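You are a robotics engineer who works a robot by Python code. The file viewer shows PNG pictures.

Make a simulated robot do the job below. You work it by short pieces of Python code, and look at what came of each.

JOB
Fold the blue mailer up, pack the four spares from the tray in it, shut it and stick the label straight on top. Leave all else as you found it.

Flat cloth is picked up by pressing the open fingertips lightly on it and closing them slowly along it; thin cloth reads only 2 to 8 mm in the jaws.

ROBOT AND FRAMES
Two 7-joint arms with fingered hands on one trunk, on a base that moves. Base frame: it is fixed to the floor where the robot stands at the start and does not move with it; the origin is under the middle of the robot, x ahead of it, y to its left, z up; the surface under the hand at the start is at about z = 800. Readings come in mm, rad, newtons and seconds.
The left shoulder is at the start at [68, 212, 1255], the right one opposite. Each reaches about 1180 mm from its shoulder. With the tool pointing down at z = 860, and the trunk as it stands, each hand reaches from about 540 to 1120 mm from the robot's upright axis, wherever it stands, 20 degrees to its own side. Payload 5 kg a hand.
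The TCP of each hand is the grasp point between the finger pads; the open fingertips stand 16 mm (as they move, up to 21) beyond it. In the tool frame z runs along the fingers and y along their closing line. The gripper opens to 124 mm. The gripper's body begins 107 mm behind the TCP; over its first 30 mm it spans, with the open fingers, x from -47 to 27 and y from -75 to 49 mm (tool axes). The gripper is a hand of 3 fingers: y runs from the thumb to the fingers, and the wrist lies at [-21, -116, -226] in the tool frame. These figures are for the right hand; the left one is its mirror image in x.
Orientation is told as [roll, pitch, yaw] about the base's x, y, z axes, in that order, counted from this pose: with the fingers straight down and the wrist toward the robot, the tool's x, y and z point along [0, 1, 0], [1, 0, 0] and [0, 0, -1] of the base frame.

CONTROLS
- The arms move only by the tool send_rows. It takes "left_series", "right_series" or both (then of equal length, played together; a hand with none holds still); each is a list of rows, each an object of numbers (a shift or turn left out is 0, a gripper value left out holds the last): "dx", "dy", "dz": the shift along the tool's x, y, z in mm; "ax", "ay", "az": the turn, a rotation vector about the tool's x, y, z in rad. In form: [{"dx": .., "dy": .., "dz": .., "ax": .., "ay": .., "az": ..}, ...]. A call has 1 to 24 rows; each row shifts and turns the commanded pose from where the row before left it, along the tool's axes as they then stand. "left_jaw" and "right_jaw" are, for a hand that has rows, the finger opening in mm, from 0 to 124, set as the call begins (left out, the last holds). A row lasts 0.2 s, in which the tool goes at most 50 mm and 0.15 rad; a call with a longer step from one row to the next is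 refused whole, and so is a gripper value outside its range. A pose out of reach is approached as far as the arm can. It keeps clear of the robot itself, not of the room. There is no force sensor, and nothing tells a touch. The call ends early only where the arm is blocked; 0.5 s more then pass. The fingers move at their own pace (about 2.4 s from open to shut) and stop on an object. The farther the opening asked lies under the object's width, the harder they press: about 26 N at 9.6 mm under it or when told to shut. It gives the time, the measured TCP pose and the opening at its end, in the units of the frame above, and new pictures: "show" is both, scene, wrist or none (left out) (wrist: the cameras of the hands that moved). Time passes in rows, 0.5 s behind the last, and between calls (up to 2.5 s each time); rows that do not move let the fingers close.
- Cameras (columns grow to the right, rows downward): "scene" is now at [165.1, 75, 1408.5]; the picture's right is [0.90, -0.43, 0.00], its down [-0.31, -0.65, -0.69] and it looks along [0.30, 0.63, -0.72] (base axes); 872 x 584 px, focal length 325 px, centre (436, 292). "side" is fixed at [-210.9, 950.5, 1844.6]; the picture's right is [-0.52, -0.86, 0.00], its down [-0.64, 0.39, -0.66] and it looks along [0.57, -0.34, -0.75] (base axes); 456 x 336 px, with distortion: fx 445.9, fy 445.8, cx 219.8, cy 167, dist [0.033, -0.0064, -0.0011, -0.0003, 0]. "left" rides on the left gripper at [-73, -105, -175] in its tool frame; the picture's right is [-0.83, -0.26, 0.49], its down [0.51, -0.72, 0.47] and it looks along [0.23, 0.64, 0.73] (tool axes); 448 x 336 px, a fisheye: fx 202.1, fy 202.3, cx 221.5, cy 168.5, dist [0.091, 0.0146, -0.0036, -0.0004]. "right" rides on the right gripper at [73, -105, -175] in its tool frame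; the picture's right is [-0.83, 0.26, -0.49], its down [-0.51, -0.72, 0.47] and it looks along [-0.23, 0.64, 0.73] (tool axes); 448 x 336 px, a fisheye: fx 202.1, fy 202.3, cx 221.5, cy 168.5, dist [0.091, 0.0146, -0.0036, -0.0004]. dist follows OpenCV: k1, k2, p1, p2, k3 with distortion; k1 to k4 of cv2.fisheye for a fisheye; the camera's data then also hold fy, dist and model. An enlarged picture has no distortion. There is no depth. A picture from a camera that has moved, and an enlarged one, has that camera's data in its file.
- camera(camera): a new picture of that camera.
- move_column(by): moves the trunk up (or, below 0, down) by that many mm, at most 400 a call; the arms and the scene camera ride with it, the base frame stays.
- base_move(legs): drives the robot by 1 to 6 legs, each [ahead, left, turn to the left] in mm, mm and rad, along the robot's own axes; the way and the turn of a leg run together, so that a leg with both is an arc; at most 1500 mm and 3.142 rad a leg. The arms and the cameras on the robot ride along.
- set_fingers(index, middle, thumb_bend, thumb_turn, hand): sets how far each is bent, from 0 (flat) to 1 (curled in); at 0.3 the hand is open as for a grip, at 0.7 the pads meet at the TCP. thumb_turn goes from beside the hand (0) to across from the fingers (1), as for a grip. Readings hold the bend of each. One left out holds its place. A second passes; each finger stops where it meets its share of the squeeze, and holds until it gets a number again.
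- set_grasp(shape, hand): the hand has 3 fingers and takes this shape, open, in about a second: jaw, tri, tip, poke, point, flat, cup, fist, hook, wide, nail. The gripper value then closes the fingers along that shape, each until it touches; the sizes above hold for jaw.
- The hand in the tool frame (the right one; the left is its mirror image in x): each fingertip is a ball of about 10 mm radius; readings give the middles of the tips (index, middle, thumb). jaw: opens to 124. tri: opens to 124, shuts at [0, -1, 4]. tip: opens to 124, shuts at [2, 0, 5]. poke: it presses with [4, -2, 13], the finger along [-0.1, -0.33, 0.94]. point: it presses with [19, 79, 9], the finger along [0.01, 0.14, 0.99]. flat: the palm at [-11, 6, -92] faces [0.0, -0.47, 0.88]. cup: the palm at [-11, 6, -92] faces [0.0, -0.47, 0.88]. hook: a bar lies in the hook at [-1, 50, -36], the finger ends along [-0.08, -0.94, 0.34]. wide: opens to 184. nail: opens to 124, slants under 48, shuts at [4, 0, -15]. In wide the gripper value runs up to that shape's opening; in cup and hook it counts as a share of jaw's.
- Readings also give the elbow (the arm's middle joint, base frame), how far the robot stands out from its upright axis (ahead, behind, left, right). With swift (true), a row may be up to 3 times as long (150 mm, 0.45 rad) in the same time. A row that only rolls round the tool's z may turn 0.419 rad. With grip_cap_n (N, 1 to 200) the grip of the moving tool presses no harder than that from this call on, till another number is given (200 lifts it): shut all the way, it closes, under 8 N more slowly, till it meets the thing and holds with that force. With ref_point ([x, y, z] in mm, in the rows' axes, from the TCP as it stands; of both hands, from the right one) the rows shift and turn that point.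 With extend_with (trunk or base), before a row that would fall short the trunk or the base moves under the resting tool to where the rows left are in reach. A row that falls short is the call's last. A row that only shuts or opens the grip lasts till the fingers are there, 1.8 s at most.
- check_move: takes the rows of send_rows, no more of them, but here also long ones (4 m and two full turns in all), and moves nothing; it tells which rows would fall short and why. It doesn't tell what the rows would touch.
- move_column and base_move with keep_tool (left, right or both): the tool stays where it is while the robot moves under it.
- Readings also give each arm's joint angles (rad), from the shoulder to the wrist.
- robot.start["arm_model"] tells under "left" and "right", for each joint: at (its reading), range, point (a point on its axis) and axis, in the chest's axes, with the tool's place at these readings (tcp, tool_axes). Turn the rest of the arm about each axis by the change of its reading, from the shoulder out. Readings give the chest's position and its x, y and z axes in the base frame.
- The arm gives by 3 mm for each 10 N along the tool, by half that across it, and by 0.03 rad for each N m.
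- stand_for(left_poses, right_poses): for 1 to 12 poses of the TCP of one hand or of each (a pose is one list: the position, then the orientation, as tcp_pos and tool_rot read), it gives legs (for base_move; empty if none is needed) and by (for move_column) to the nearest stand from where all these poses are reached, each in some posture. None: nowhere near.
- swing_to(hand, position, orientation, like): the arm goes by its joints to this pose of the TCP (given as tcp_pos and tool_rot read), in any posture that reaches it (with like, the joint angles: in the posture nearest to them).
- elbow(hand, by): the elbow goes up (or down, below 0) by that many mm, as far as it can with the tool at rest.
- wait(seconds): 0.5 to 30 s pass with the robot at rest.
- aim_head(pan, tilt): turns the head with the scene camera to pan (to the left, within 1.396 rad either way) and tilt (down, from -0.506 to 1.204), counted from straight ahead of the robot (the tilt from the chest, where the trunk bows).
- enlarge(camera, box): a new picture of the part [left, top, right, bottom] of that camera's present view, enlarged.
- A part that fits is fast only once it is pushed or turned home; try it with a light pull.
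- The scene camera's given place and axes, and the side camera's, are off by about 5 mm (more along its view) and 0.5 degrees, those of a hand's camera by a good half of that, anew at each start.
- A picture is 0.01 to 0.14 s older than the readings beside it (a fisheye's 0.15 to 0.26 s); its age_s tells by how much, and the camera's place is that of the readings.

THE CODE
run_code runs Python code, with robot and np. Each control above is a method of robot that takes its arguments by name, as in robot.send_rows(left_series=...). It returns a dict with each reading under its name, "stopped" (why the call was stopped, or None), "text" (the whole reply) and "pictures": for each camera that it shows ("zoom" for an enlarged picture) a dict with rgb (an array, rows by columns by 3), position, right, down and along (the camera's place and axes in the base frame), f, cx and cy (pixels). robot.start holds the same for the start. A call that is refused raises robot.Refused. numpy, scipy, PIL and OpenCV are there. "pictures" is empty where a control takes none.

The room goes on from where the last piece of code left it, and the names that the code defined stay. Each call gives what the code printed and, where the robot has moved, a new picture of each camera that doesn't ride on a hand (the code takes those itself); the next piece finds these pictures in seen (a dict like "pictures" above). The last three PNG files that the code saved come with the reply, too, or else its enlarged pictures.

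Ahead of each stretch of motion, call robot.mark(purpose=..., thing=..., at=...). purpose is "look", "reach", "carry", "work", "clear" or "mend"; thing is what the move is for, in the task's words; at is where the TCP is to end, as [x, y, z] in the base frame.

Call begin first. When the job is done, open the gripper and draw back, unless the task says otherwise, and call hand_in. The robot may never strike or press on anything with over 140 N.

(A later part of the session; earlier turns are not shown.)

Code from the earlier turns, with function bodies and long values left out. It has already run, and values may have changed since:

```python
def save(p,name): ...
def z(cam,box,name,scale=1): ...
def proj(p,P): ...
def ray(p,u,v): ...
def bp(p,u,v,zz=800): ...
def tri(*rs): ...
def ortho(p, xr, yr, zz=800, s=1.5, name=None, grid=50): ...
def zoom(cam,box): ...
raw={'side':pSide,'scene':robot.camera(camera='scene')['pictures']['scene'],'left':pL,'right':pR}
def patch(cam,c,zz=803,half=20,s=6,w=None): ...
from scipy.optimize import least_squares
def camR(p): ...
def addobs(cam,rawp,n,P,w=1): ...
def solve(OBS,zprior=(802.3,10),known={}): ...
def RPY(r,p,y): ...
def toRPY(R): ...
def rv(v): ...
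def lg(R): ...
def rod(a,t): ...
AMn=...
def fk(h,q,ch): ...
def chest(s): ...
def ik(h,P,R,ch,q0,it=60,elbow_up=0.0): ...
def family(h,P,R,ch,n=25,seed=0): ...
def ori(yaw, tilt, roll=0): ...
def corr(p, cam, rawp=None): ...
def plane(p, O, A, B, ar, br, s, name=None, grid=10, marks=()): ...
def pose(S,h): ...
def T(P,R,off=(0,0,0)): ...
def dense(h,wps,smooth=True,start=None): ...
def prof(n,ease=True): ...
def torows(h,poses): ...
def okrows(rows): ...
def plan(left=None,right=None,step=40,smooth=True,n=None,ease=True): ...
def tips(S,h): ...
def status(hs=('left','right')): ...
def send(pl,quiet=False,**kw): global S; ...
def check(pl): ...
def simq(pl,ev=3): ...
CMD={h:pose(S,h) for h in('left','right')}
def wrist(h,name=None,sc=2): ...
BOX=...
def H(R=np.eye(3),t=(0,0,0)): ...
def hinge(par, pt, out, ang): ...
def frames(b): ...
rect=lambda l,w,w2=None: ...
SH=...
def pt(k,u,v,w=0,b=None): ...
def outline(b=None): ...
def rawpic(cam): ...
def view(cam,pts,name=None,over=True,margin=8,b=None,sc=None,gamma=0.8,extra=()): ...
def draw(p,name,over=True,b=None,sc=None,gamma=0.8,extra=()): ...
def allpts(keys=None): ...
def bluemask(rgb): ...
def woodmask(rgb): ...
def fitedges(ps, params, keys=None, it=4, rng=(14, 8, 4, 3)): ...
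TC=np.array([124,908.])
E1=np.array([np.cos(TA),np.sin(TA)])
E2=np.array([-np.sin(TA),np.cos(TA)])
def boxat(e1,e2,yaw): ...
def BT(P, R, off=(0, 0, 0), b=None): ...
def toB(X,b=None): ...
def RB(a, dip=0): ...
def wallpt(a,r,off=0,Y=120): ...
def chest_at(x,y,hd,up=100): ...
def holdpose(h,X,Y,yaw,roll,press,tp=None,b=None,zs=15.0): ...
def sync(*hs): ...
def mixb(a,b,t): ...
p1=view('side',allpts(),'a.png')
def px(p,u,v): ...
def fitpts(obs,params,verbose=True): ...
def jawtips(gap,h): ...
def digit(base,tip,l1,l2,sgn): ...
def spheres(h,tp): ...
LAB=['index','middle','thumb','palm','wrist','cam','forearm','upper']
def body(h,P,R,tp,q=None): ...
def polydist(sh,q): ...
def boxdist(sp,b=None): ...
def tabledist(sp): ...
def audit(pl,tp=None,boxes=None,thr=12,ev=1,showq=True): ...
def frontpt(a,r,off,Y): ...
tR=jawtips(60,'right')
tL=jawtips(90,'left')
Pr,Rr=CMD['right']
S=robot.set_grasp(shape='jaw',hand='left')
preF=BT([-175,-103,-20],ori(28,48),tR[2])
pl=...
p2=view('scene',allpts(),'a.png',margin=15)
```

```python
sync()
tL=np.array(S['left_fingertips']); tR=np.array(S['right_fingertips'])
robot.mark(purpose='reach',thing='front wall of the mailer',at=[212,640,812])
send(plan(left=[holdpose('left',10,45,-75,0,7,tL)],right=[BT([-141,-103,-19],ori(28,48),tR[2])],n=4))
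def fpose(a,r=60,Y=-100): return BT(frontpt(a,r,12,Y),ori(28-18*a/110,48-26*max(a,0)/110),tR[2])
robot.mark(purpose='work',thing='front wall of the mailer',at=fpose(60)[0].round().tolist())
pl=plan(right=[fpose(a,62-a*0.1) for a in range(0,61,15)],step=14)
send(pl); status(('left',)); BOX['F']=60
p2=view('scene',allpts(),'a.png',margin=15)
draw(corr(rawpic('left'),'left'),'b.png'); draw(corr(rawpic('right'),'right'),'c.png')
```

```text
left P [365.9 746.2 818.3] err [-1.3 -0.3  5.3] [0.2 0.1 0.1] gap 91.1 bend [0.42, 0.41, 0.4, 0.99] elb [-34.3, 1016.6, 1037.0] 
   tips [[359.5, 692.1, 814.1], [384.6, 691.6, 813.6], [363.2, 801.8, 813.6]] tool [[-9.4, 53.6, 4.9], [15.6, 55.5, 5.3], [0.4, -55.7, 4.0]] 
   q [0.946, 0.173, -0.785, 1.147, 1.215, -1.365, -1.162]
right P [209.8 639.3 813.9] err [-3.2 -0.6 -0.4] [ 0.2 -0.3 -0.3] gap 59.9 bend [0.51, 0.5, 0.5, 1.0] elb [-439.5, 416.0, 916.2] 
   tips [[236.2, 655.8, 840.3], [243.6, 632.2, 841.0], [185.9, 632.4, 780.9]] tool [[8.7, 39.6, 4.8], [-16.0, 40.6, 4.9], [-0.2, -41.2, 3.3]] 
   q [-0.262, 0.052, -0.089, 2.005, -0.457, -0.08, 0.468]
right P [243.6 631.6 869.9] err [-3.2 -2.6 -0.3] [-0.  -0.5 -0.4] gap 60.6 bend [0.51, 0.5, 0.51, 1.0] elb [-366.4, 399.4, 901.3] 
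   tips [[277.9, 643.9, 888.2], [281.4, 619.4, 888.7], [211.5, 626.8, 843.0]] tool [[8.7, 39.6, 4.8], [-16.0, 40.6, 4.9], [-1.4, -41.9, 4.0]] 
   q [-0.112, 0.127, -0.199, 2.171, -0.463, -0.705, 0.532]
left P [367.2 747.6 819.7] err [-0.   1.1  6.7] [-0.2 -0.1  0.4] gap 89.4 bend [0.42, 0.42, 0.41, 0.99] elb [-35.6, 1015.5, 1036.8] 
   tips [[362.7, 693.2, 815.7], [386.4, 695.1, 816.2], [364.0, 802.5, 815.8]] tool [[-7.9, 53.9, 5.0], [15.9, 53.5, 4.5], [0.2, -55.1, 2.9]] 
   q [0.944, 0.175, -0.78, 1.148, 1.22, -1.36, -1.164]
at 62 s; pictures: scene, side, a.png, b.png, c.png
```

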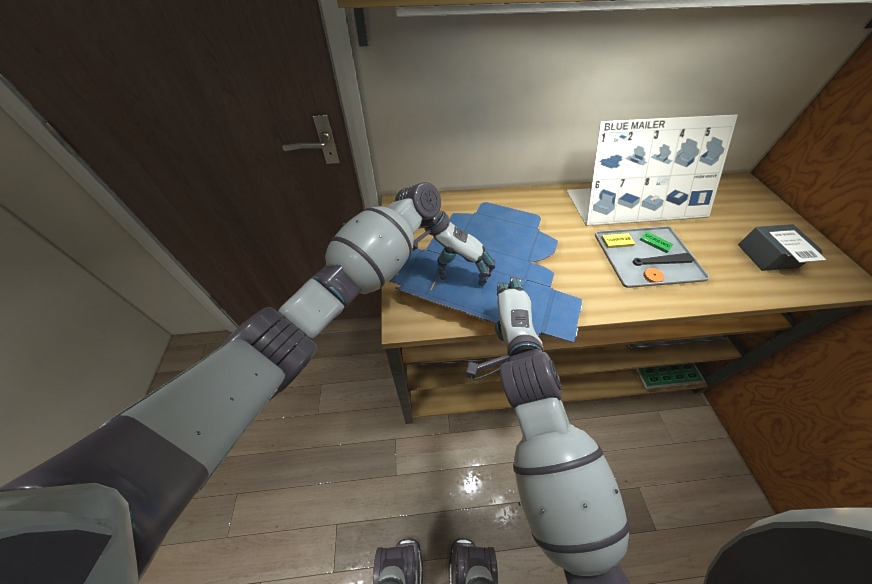

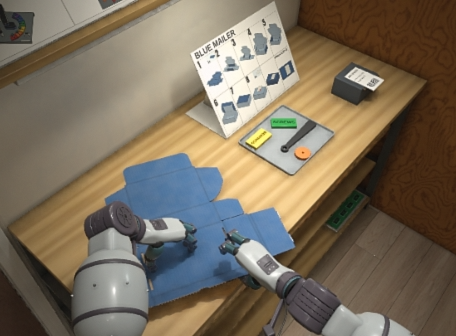

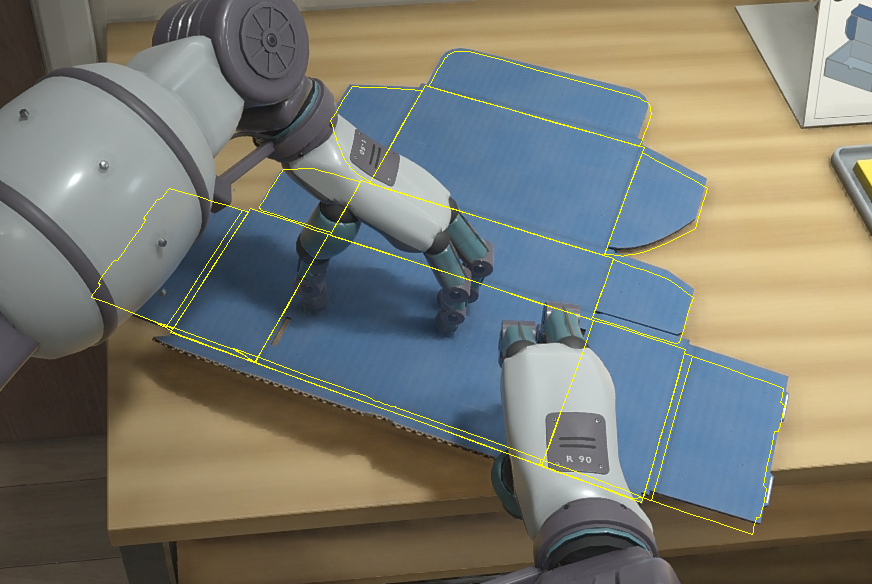

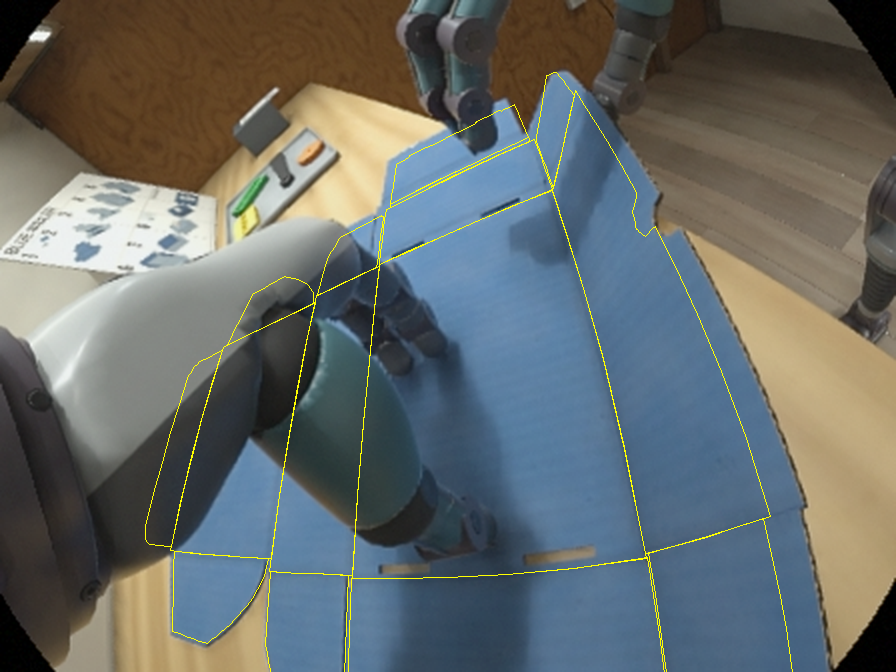

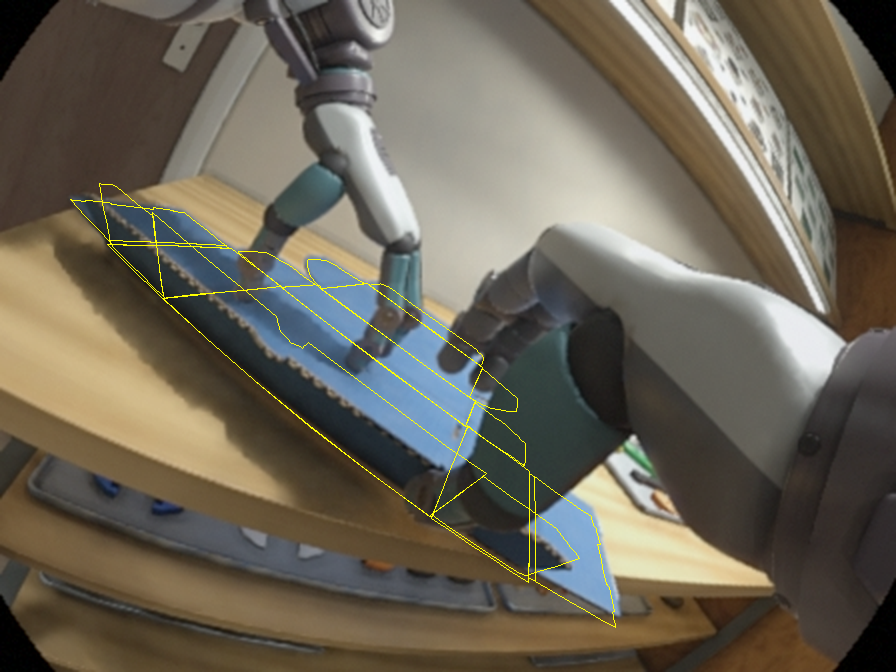

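```python
BOX.update(roll=0,pitch=0)
_fr=frames
def frames(b):
    f=_fr(b)
    if b.get('roll') or b.get('pitch'):
        M=f['floor']@H(rv(np.radians([b['roll'],b['pitch'],0])))@np.linalg.inv(f['floor']); f={k:M@v for k,v in f.items()}
    return f
BOX['F']=47
p1=view('side',allpts(),'a.png',over=False); p2=view('scene',allpts(),None)
p3=view('right',[tips(S,'right')[2]+d for d in([30,30,30],[-30,-30,-30],[30,60,-30])],'b.png',over=False,margin=20)
p4=view('left',allpts(['F','eFR','SR','iR']),'c.png',over=False)
```

```text
at 62 s; pictures: a.png, b.png, c.png
```

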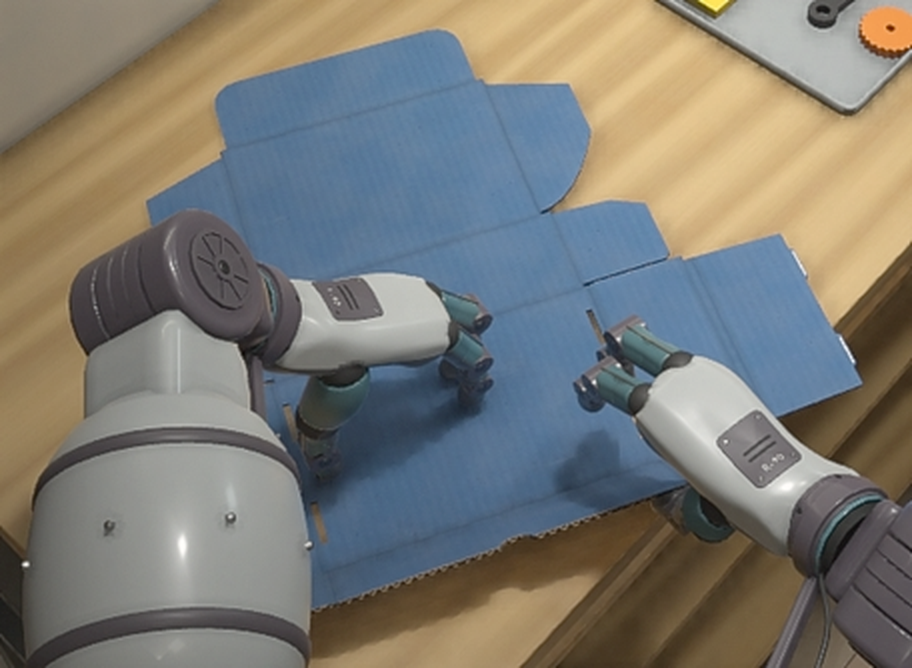

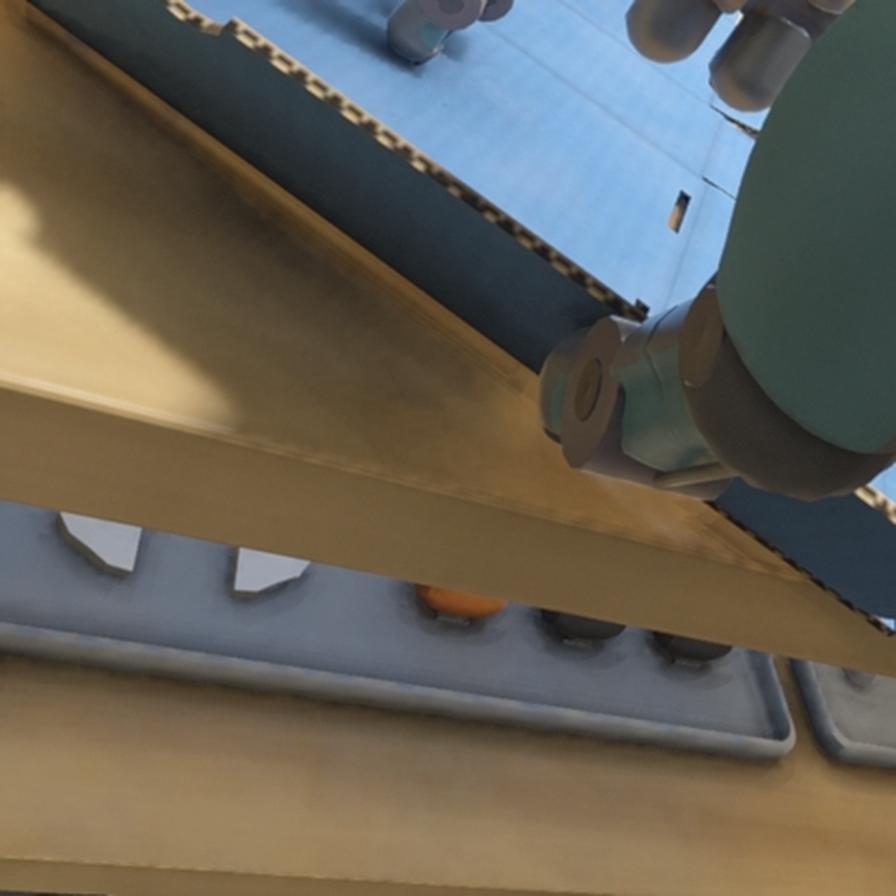

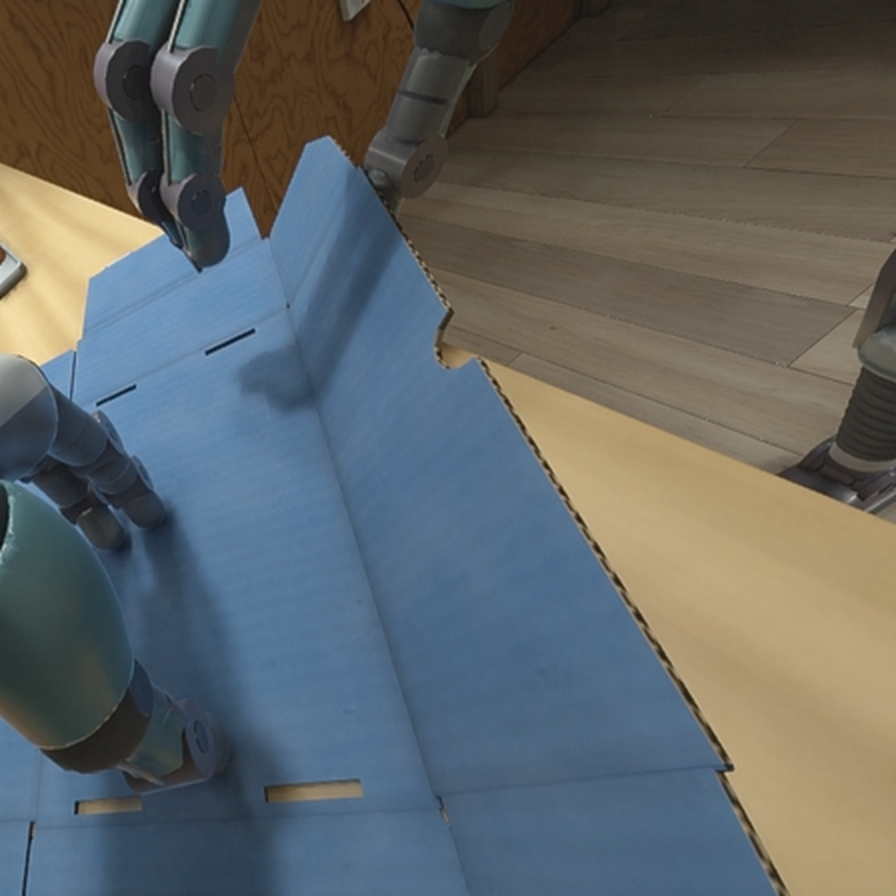

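```python
obs=[(p1,(568,85),'dR',(66,120)),(p1,(780,235),'iR',(73.5,71)),(p1,(861,384),'iR',(73.5,-71)),(p1,(481,80),'lid',(150,-110)),(p1,(223,151),'lid',(150,110)),(p1,(147,203),'dL',(66,-120)),(p1,(503,545),'F',(76,-11)),(p1,(541,536),'F',(76,11)),
(p4,(731,767),'F',(76,-118.3)),(p4,(482,358),'F',(76,-11)),(p4,(451,311),'F',(76,11)),(p4,(330,137),'eFR',(72.3,-59)),(p4,(288,306),'floor',(-77,-119)),(p4,(440,798),'floor',(-77,119)),(p4,(360,788),'floor',(-57,114.7,1)),(p4,(265,794),'floor',(-26,114.7,1)),(p4,(242,189),'iR',(73.5,-71))]
fitpts(obs,['x','y','yaw','F','z','roll','pitch','B','SR'])
draw(p2,'a.png'); draw(corr(raw['right'],'right'),'b.png')
f=frames(BOX); print(np.linalg.inv(f['F'])@[*tips(S,'right')[2],1], pt('floor',-77,-120),pt('floor',-77,120),pt('floor',77,-120),pt('floor',77,120))
```

```text
{'x': 349.84, 'y': 703.98, 'yaw': -11.2, 'F': 45.41, 'z': 805.22, 'roll': -0.61, 'pitch': 0.86, 'B': 0.83, 'SR': 0.32} res [1.7 0.2 1.2 1.9 0.7 1.2 3.3 4.2 2.1 1.8 1.9 9.  2.5 1.3 0.4 0.5 0.3]
[ 55.89 102.92  -7.01   1.  ] [251.02 601.23 807.65] [297.61 836.65 805.1 ] [402.07 571.31 805.34] [448.66 806.73 802.79]
at 62 s; pictures: a.png, b.png
```

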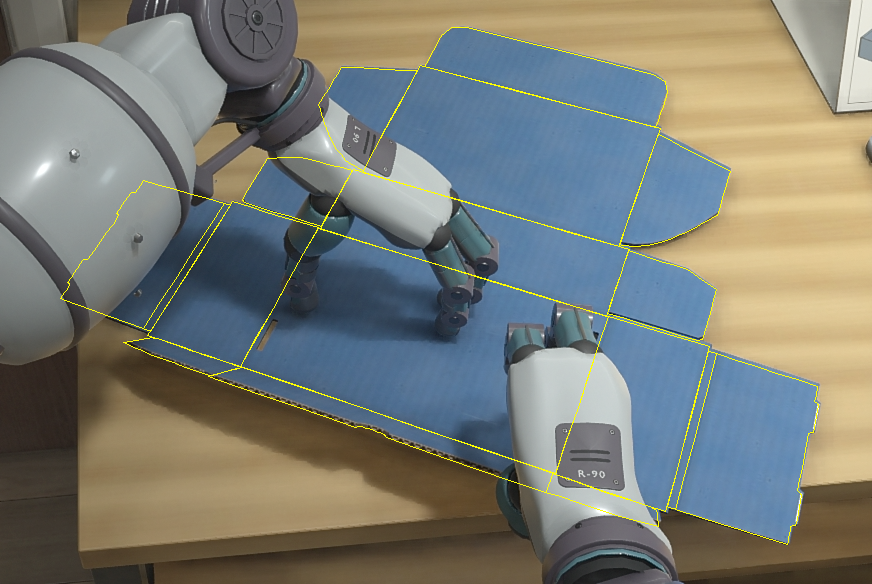

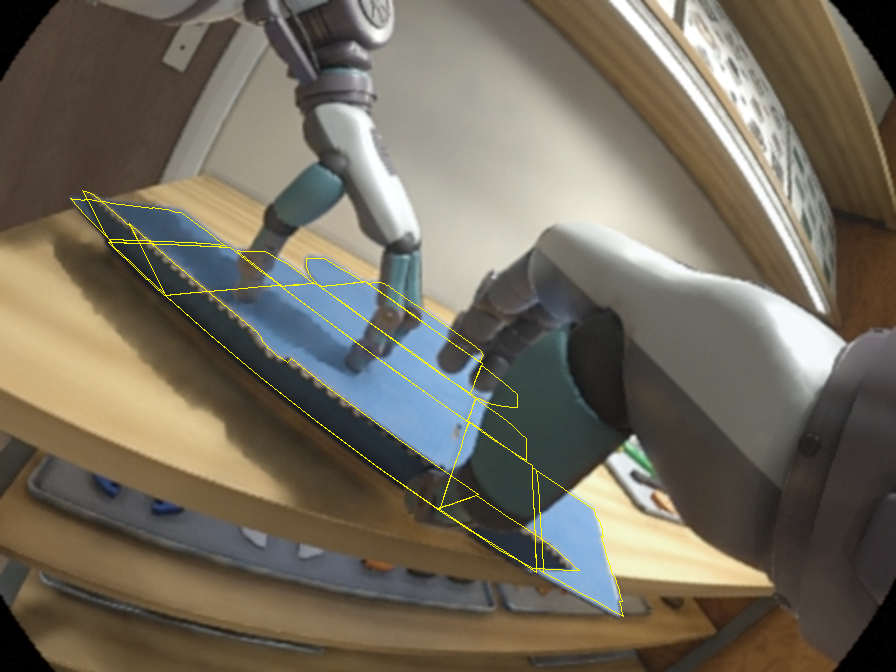

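```python
BOX.update(z=802,roll=0,pitch=0,B=0,SR=0)
Pl,Rl=CMD['left']
def fpose(a,r=58,Y=-95,off=12): return BT(frontpt(a,r,off,Y),ori(28-18*a/110,48-26*max(a,0)/110),tR[2])
robot.mark(purpose='work',thing='front wall of the mailer',at=fpose(118)[0].round().tolist())
angs=[70,82,94,106,118]
pl=plan(right=[fpose(a) for a in angs],step=12); n=len(pl['right'])
pl['left']=[(Pl-[0,0,2.0*min(1,(i+1)/2)],Rl) for i in range(n)]
audit(pl,boxes=[dict(BOX,F=60+58*u) for u in prof(n)],thr=5,ev=2)
send(pl); BOX['F']=112
p1=view('side',allpts(),'a.png')
p4=view('left',allpts(['F','eFR','SR','iR']),'b.png'); draw(corr(rawpic('right'),'right'),'c.png')
```

```text
0 l table -3 thumb; l floor -6 thumb; r F 1 thumb
2 l table -4 thumb; l floor -7 thumb; r F -1 thumb
4 l table -4 thumb; l floor -7 thumb; r F -1 thumb
6 l table -4 thumb; l floor -7 thumb; r F -0 thumb
7 l table -4 thumb; l floor -7 thumb; r F -0 thumb
right q end [ 0.14  0.08 -0.17  2.08 -0.35 -1.12  0.46] min margin 0.34 j 4 elb [-256.  445.  887.]
left q end [ 0.94  0.17 -0.79  1.13  1.22 -1.35 -1.18] min margin 0.57 j 2 elb [ -36. 1014. 1038.]
right P [307.6 621.4 878.8] err [-2.1  0.3  2.7] [-0.  -0.3 -0. ] gap 59.5 bend [0.51, 0.5, 0.5, 1.0] elb [-226.6, 379.3, 896.8] 
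   tips [[346.7, 628.4, 888.1], [346.6, 603.7, 888.4], [270.9, 622.8, 861.6]] tool [[8.7, 39.6, 4.8], [-16.0, 40.6, 4.9], [-0.2, -40.4, 3.3]] 
   q [0.164, 0.236, -0.279, 2.093, -0.339, -1.173, 0.637]
left P [368.7 747.2 817.5] err [1.5 0.7 6.5] [ 0.3 -0.   0.3] gap 88.8 bend [0.41, 0.42, 0.42, 1.0] elb [-33.0, 1013.5, 1038.1] 
   tips [[364.0, 692.9, 813.0], [387.7, 694.7, 813.6], [366.7, 804.3, 813.7]] tool [[-7.9, 53.9, 5.0], [15.9, 53.5, 4.5], [1.4, -57.2, 3.2]] 
   q [0.946, 0.173, -0.785, 1.14, 1.215, -1.36, -1.169]
at 64 s; pictures: scene, side, a.png, b.png, c.png
```

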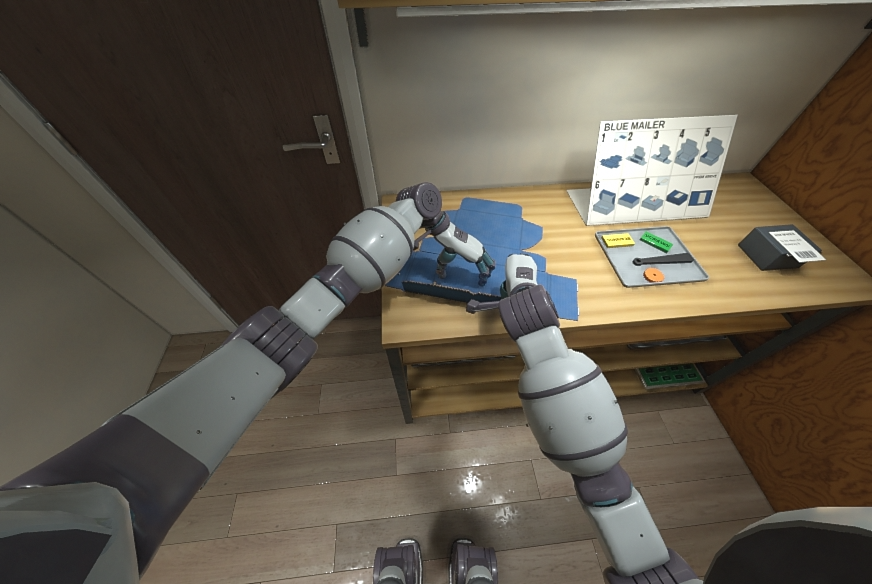

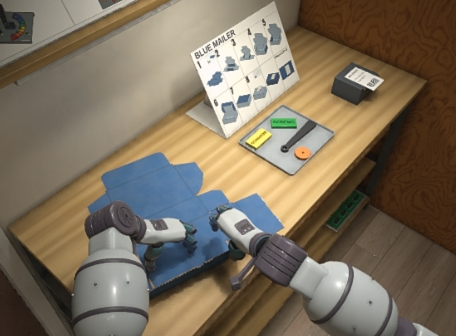

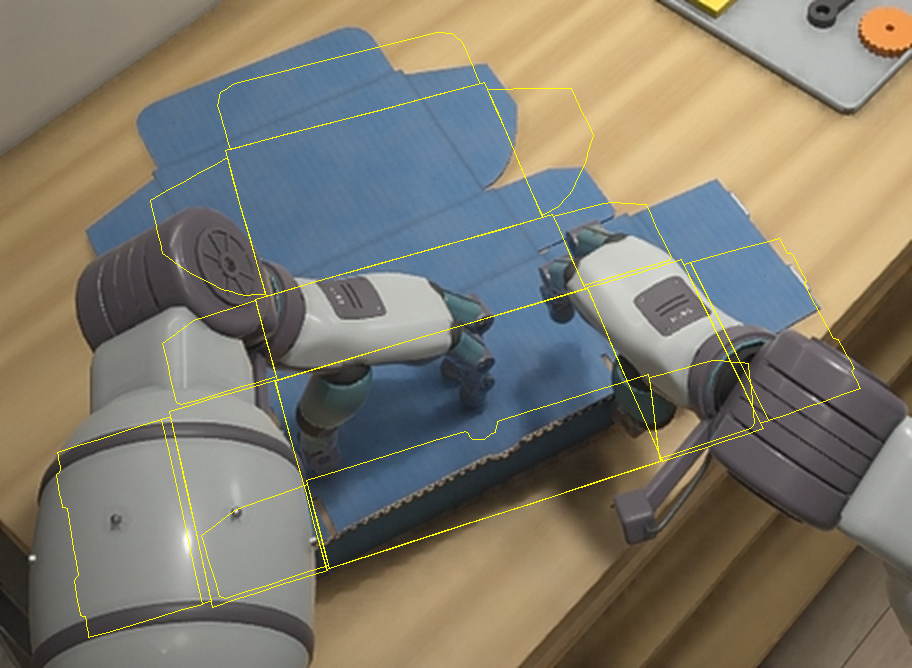

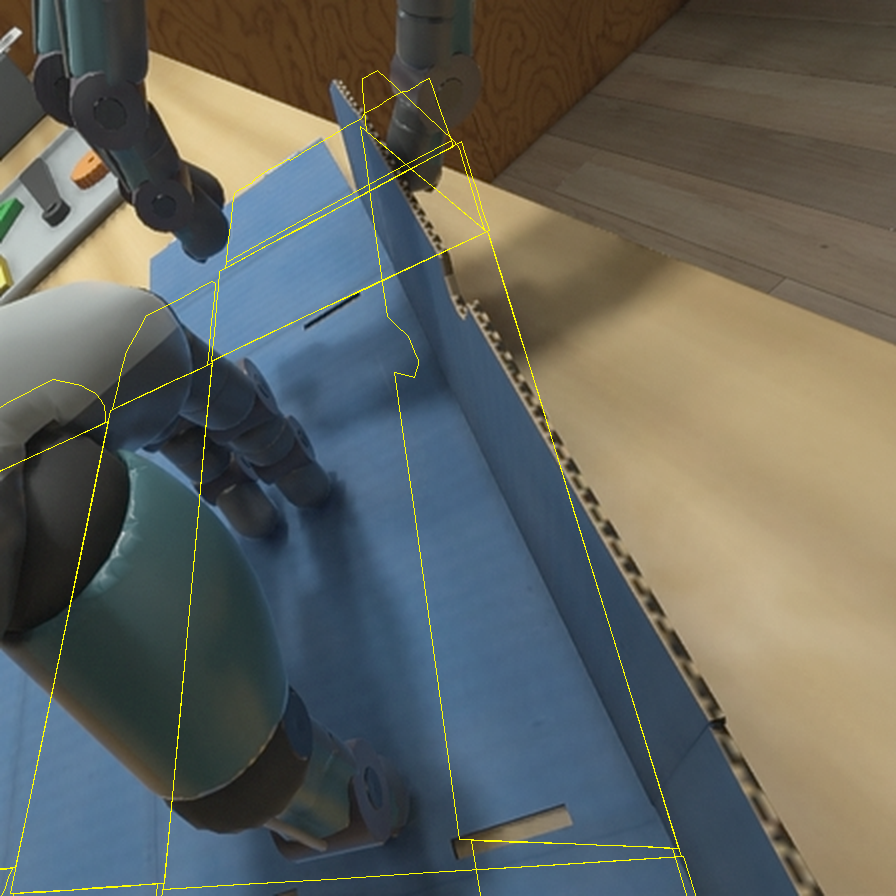

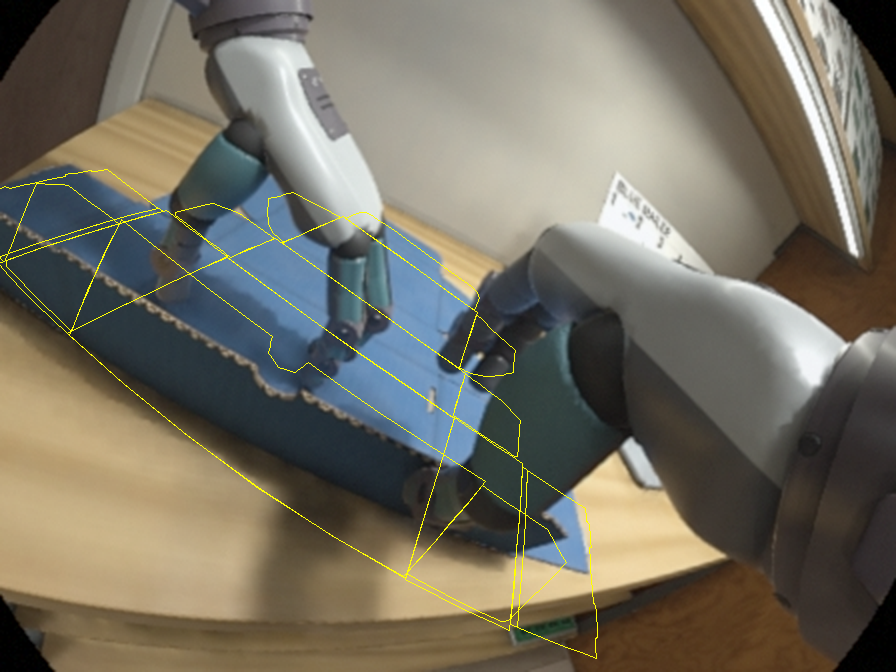

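```python
obs=[(p1,(487,64),'dR',(66,120)),(p1,(717,180),'iR',(73.5,71)),(p1,(819,310),'iR',(73.5,-71)),(p1,(402,70),'lid',(150,-110)),(p1,(153,173),'lid',(150,110)),(p1,(86,232),'dL',(66,-120)),
(p4,(722,720),'F',(76,-118.3)),(p4,(472,305),'F',(76,-11)),(p4,(446,252),'F',(76,11)),(p4,(568,815),'floor',(-57,114.7,1)),(p4,(455,848),'floor',(-26,114.7,1)),(p4,(323,139),'iR',(73.5,-71))]
fitpts(obs,['x','y','yaw','F'])
p2=view('scene',allpts(),'a.png'); draw(corr(raw['right'],'right'),'b.png')
f=frames(BOX); print(np.linalg.inv(f['F'])@[*tips(S,'right')[2],1]); print(toB(tips(S,'left'))); print(toB(tips(S,'right')))
```

```text
{'x': 372.67, 'y': 706.43, 'yaw': -0.98, 'F': 76.79} res [0.6 0.8 0.8 0.6 0.7 0.4 0.4 1.1 0.7 0.2 0.4 0.4]
[63.38 85.34 -9.07  1.  ]
[[ -8.45 -13.69  12.53]
 [ 15.25 -11.49  13.05]
 [ -7.6   97.8   13.23]]
[[ -24.6   -78.48   87.6 ]
 [ -24.29 -103.19   87.86]
 [-100.31  -85.34   61.13]]
at 64 s; pictures: a.png, b.png
```

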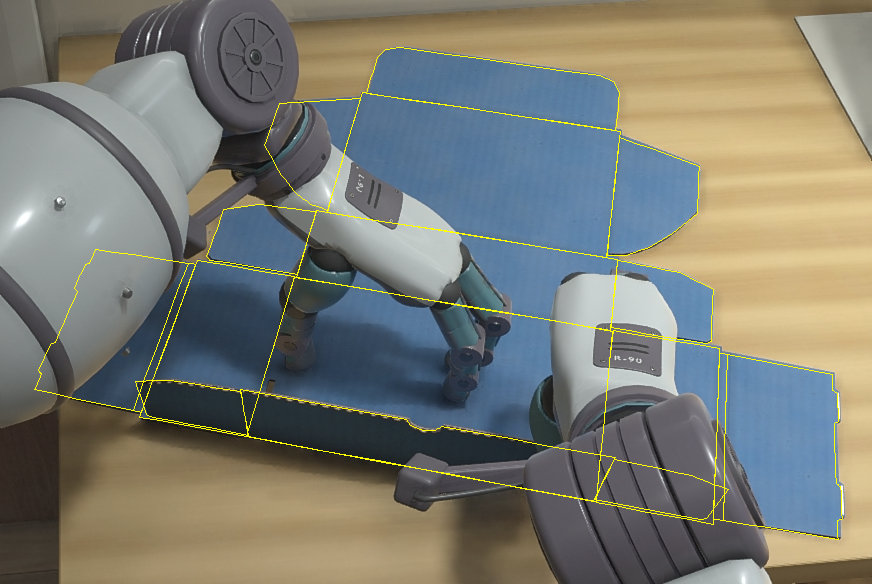

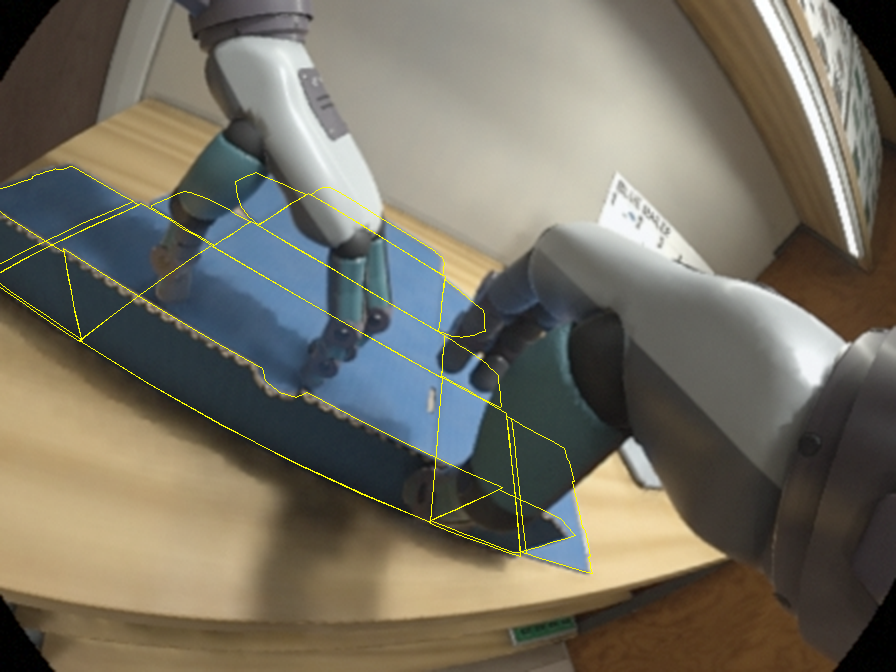

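```python
robot.mark(purpose='mend',thing='hold on the floor of the mailer',at=[400,722,818])
Pl,Rl=CMD['left']; Pr,Rr=CMD['right']
tR40=jawtips(36,'right')
def fpose(a,r=60,Y=-88,off=12,tp=None): return BT(frontpt(a,r,off,Y),ori(10,48-26*min(max(a,0),110)/110),(tR if tp is None else tp)[2])
pl=plan(right=[fpose(50)],left=[(Pl+[0,0,6],Rl),(Pl+[3,-2,22],Rl)],n=4); 
pl['left']=[(Pl,Rl)]*2+[(Pl+[0,0,9],Rl),(Pl+[5,-3,21],Rl)]
send(pl,quiet=True)
send(plan(left=[holdpose('left',28,14,-80,0,-10)],n=4),left_jaw=124)
p1=view('side',allpts(),'a.png')
p4=view('left',allpts(['F','eFR','SR','iR']),'b.png'); draw(corr(rawpic('right'),'right'),'c.png')
```

```text
left P [401.6 720.7 828.2] err [ 0.7  0.8 -0.7] [-0.1  0.   0.1] gap 118.3 bend [0.3, 0.3, 0.33, 0.97] elb [-18.6, 988.6, 1052.6] 
   tips [[404.2, 649.3, 826.5], [428.2, 653.1, 825.1], [390.3, 793.0, 825.2]] tool [[-8.7, 70.9, 3.1], [15.6, 70.9, 4.5], [0.3, -73.2, 1.5]] 
   q [0.983, 0.112, -0.775, 1.07, 1.175, -1.306, -1.087]
at 68 s; pictures: scene, side, a.png, b.png, c.png
```

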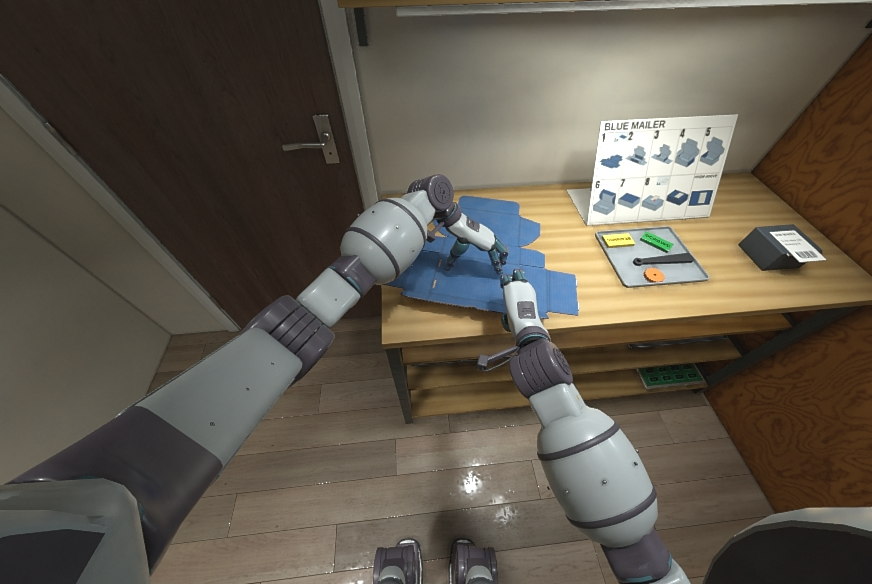

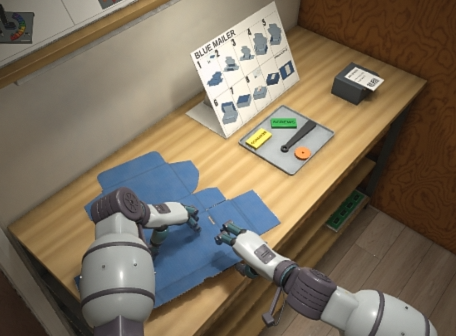

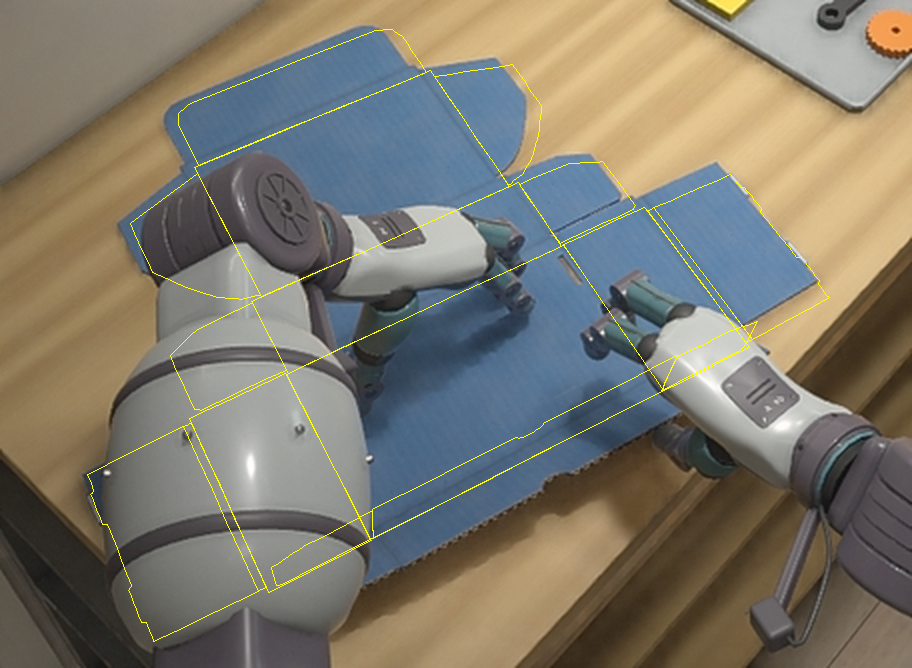

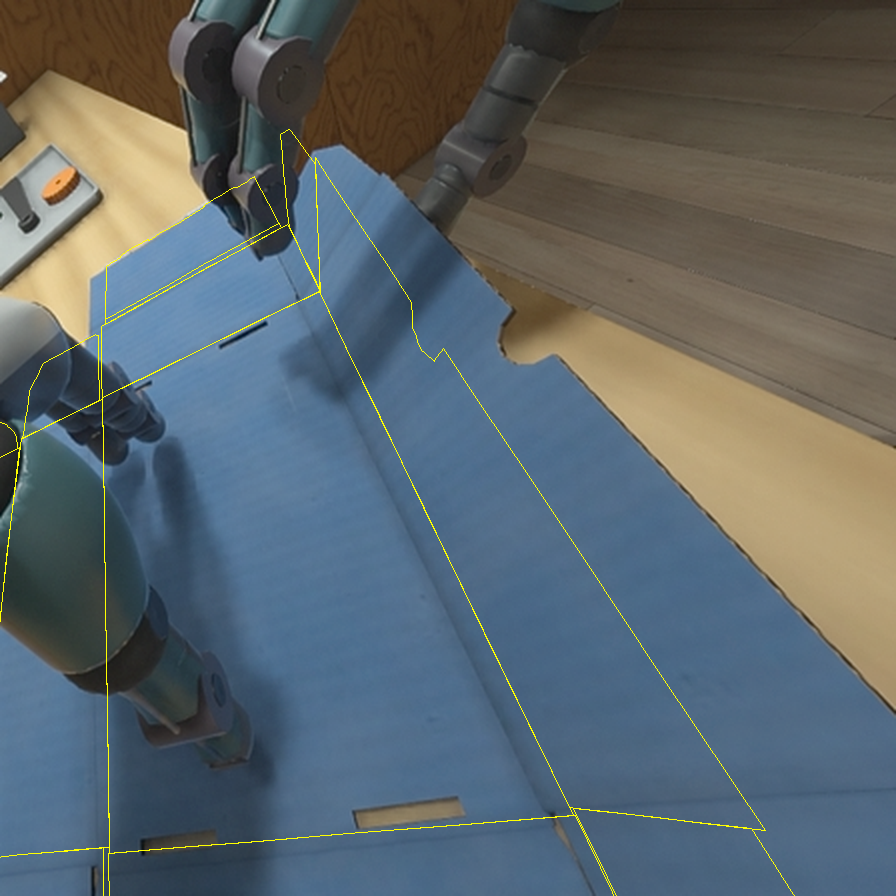

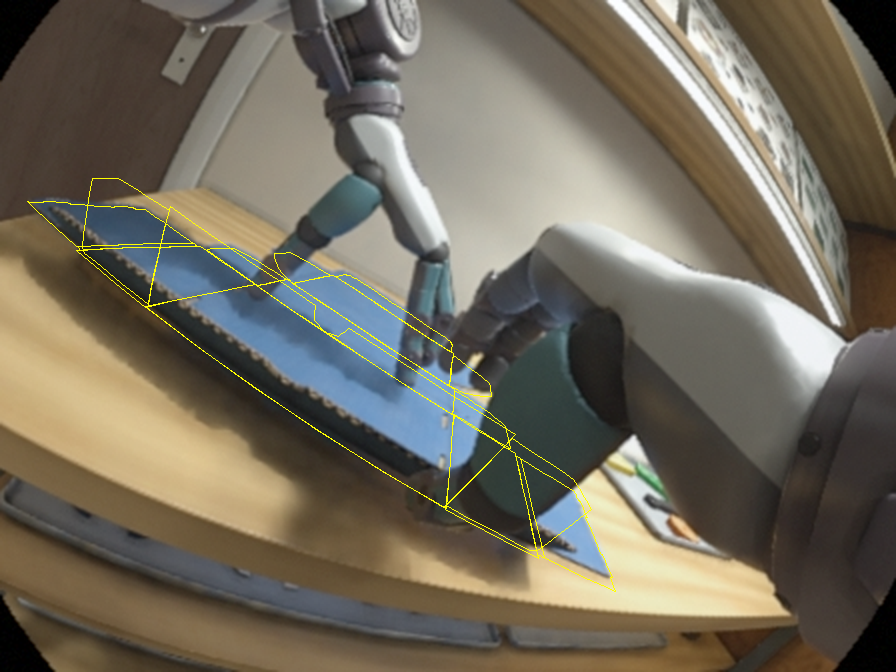

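```python
obs=[(p1,(497,58),'dR',(66,120)),(p1,(717,163),'iR',(73.5,71)),(p1,(818,284),'iR',(73.5,-71)),(p1,(418,66),'lid',(150,-110)),(p1,(118,223),'dL',(66,-120)),(p1,(545,480),'F',(76,-11)),(p1,(579,466),'F',(76,11)),
(p4,(556,354),'F',(76,-11)),(p4,(512,309),'F',(76,11)),(p4,(463,807),'floor',(-57,114.7,1)),(p4,(355,820),'floor',(-26,114.7,1)),(p4,(298,300),'floor',(-77,-119))]
fitpts(obs,['x','y','yaw','F','pitch','z'])
p2=view('scene',allpts(),'a.png'); draw(corr(raw['right'],'right'),'b.png')
f=frames(BOX); print(np.linalg.inv(f['F'])@[*tips(S,'right')[2],1]); print(toB(tips(S,'left'))); print(toB(tips(S,'right')))
```

```text
{'x': 381.75, 'y': 706.69, 'yaw': 0.52, 'F': 42.45, 'pitch': -0.03, 'z': 802.26} res [0.7 0.5 1.5 1.6 1.2 4.3 7.  3.1 2.4 2.4 2.5 0.5]
[ 69.54  85.26 -14.34   1.  ]
[[ 21.95 -57.62  26.03]
 [ 45.98 -54.03  24.6 ]
 [  9.36  86.21  24.74]]
[[ -74.05  -67.36   84.89]
 [ -69.63  -91.68   85.34]
 [-138.01  -85.26   38.04]]
at 68 s; pictures: a.png, b.png
```

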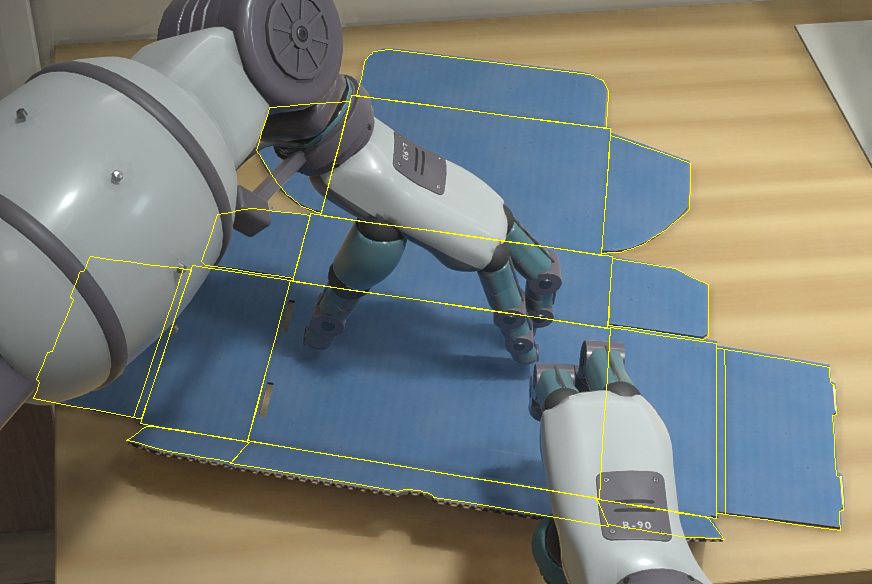

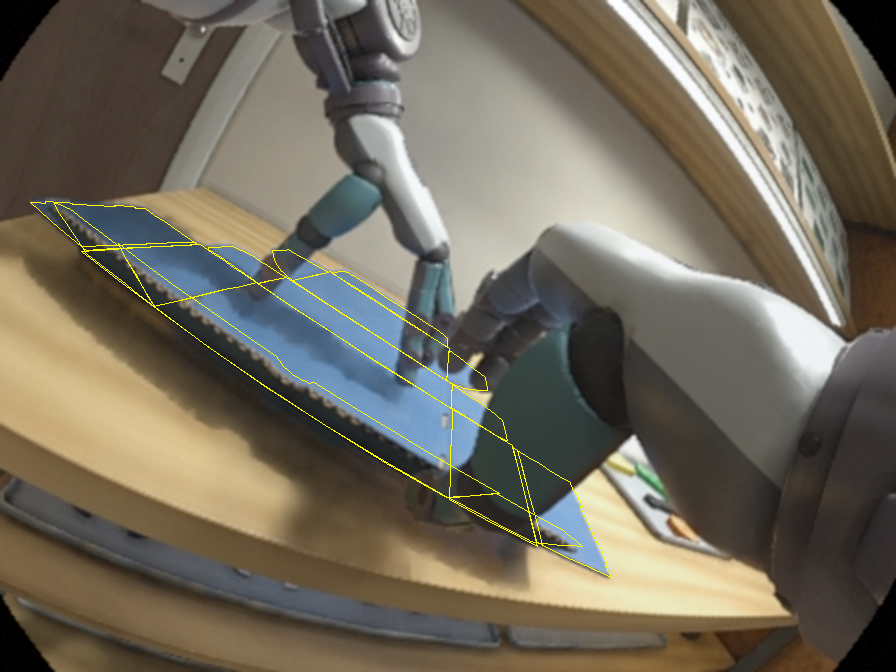

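```python
BOX.update(pitch=0,z=802,F=37)
tL=np.array(S['left_fingertips'])
tR30=jawtips(30,'right')
robot.mark(purpose='work',thing='front wall of the mailer',at=[320,620,880])
send(plan(left=[holdpose('left',25,18,-84,0,9,tL,zs=13.5)],n=3))
def fpose(a,r=60,Y=-84,off=12,tp=None): return BT(frontpt(a,r,off,Y),ori(10,40),(tR30 if tp is None else tp)[2])
pl=plan(right=[fpose(a) for a in(50,64,78,92,105)],step=11); n=len(pl['right'])
audit(pl,{'right':tR30},boxes=[dict(BOX,F=37+68*u) for u in prof(n)],thr=5,ev=3)
pl2=plan(right=[fpose(a) for a in(50,78,105,140)],step=11); n=len(pl2['right']); audit(pl2,{'right':tR30},boxes=[dict(BOX,F=37+103*u) for u in prof(n)],thr=5,ev=20)
send(pl,right_jaw=30); BOX['F']=105
p1=view('side',allpts(),'a.png')
p4=view('left',allpts(['F','eFR','SR','iR']),'b.png'); draw(corr(rawpic('right'),'right'),'c.png')
```

```text
left P [404.2 723.3 816.3] err [-2.4 -1.6  8.3] [-0.6 -0.2  0.1] gap 117.7 bend [0.3, 0.3, 0.33, 0.97] elb [-7.8, 980.3, 1059.5] 
   tips [[403.8, 651.8, 815.5], [427.4, 653.6, 814.7], [394.7, 795.3, 812.5]] tool [[-8.7, 70.9, 3.1], [15.0, 71.8, 3.9], [-1.1, -72.7, 1.5]] 
   q [0.993, 0.091, -0.771, 0.99, 1.201, -1.304, -1.183]
0 l table -6 thumb; l floor -9 thumb; r F -12 thumb
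3 l table -6 thumb; l floor -9 thumb; r F 3 thumb
6 l table -6 thumb; l floor -9 thumb; r F 0 thumb
7 l table -6 thumb; l floor -9 thumb; r F -0 thumb
right q end [ 0.06  0.34 -0.27  2.03 -0.46 -0.62  0.76] min margin 0.42 j 4 elb [-264.  321.  911.]
0 l table -6 thumb; l floor -9 thumb; r F -13 thumb
10 hands 17 index/index; l table -6 thumb; l floor -9 thumb; r F -0 thumb
right q end [ 0.12  0.34 -0.28  1.94 -0.44 -0.59  0.76] min margin 0.42 j 4 elb [-237.  329.  910.]
right P [323.1 623.7 882.6] err [-3.7 -1.5  0.8] [ 0.2 -0.3 -0.4] gap 28.0 bend [0.61, 0.61, 0.59, 1.0] elb [-270.0, 318.6, 913.3] 
   tips [[342.2, 635.7, 894.6], [347.4, 612.2, 894.3], [301.6, 620.5, 857.1]] tool [[8.5, 23.7, 4.4], [-15.6, 24.3, 5.2], [0.6, -33.1, 5.4]] 
   q [0.047, 0.342, -0.272, 2.04, -0.475, -0.621, 0.771]
at 75 s; pictures: scene, side, a.png, b.png, c.png
```

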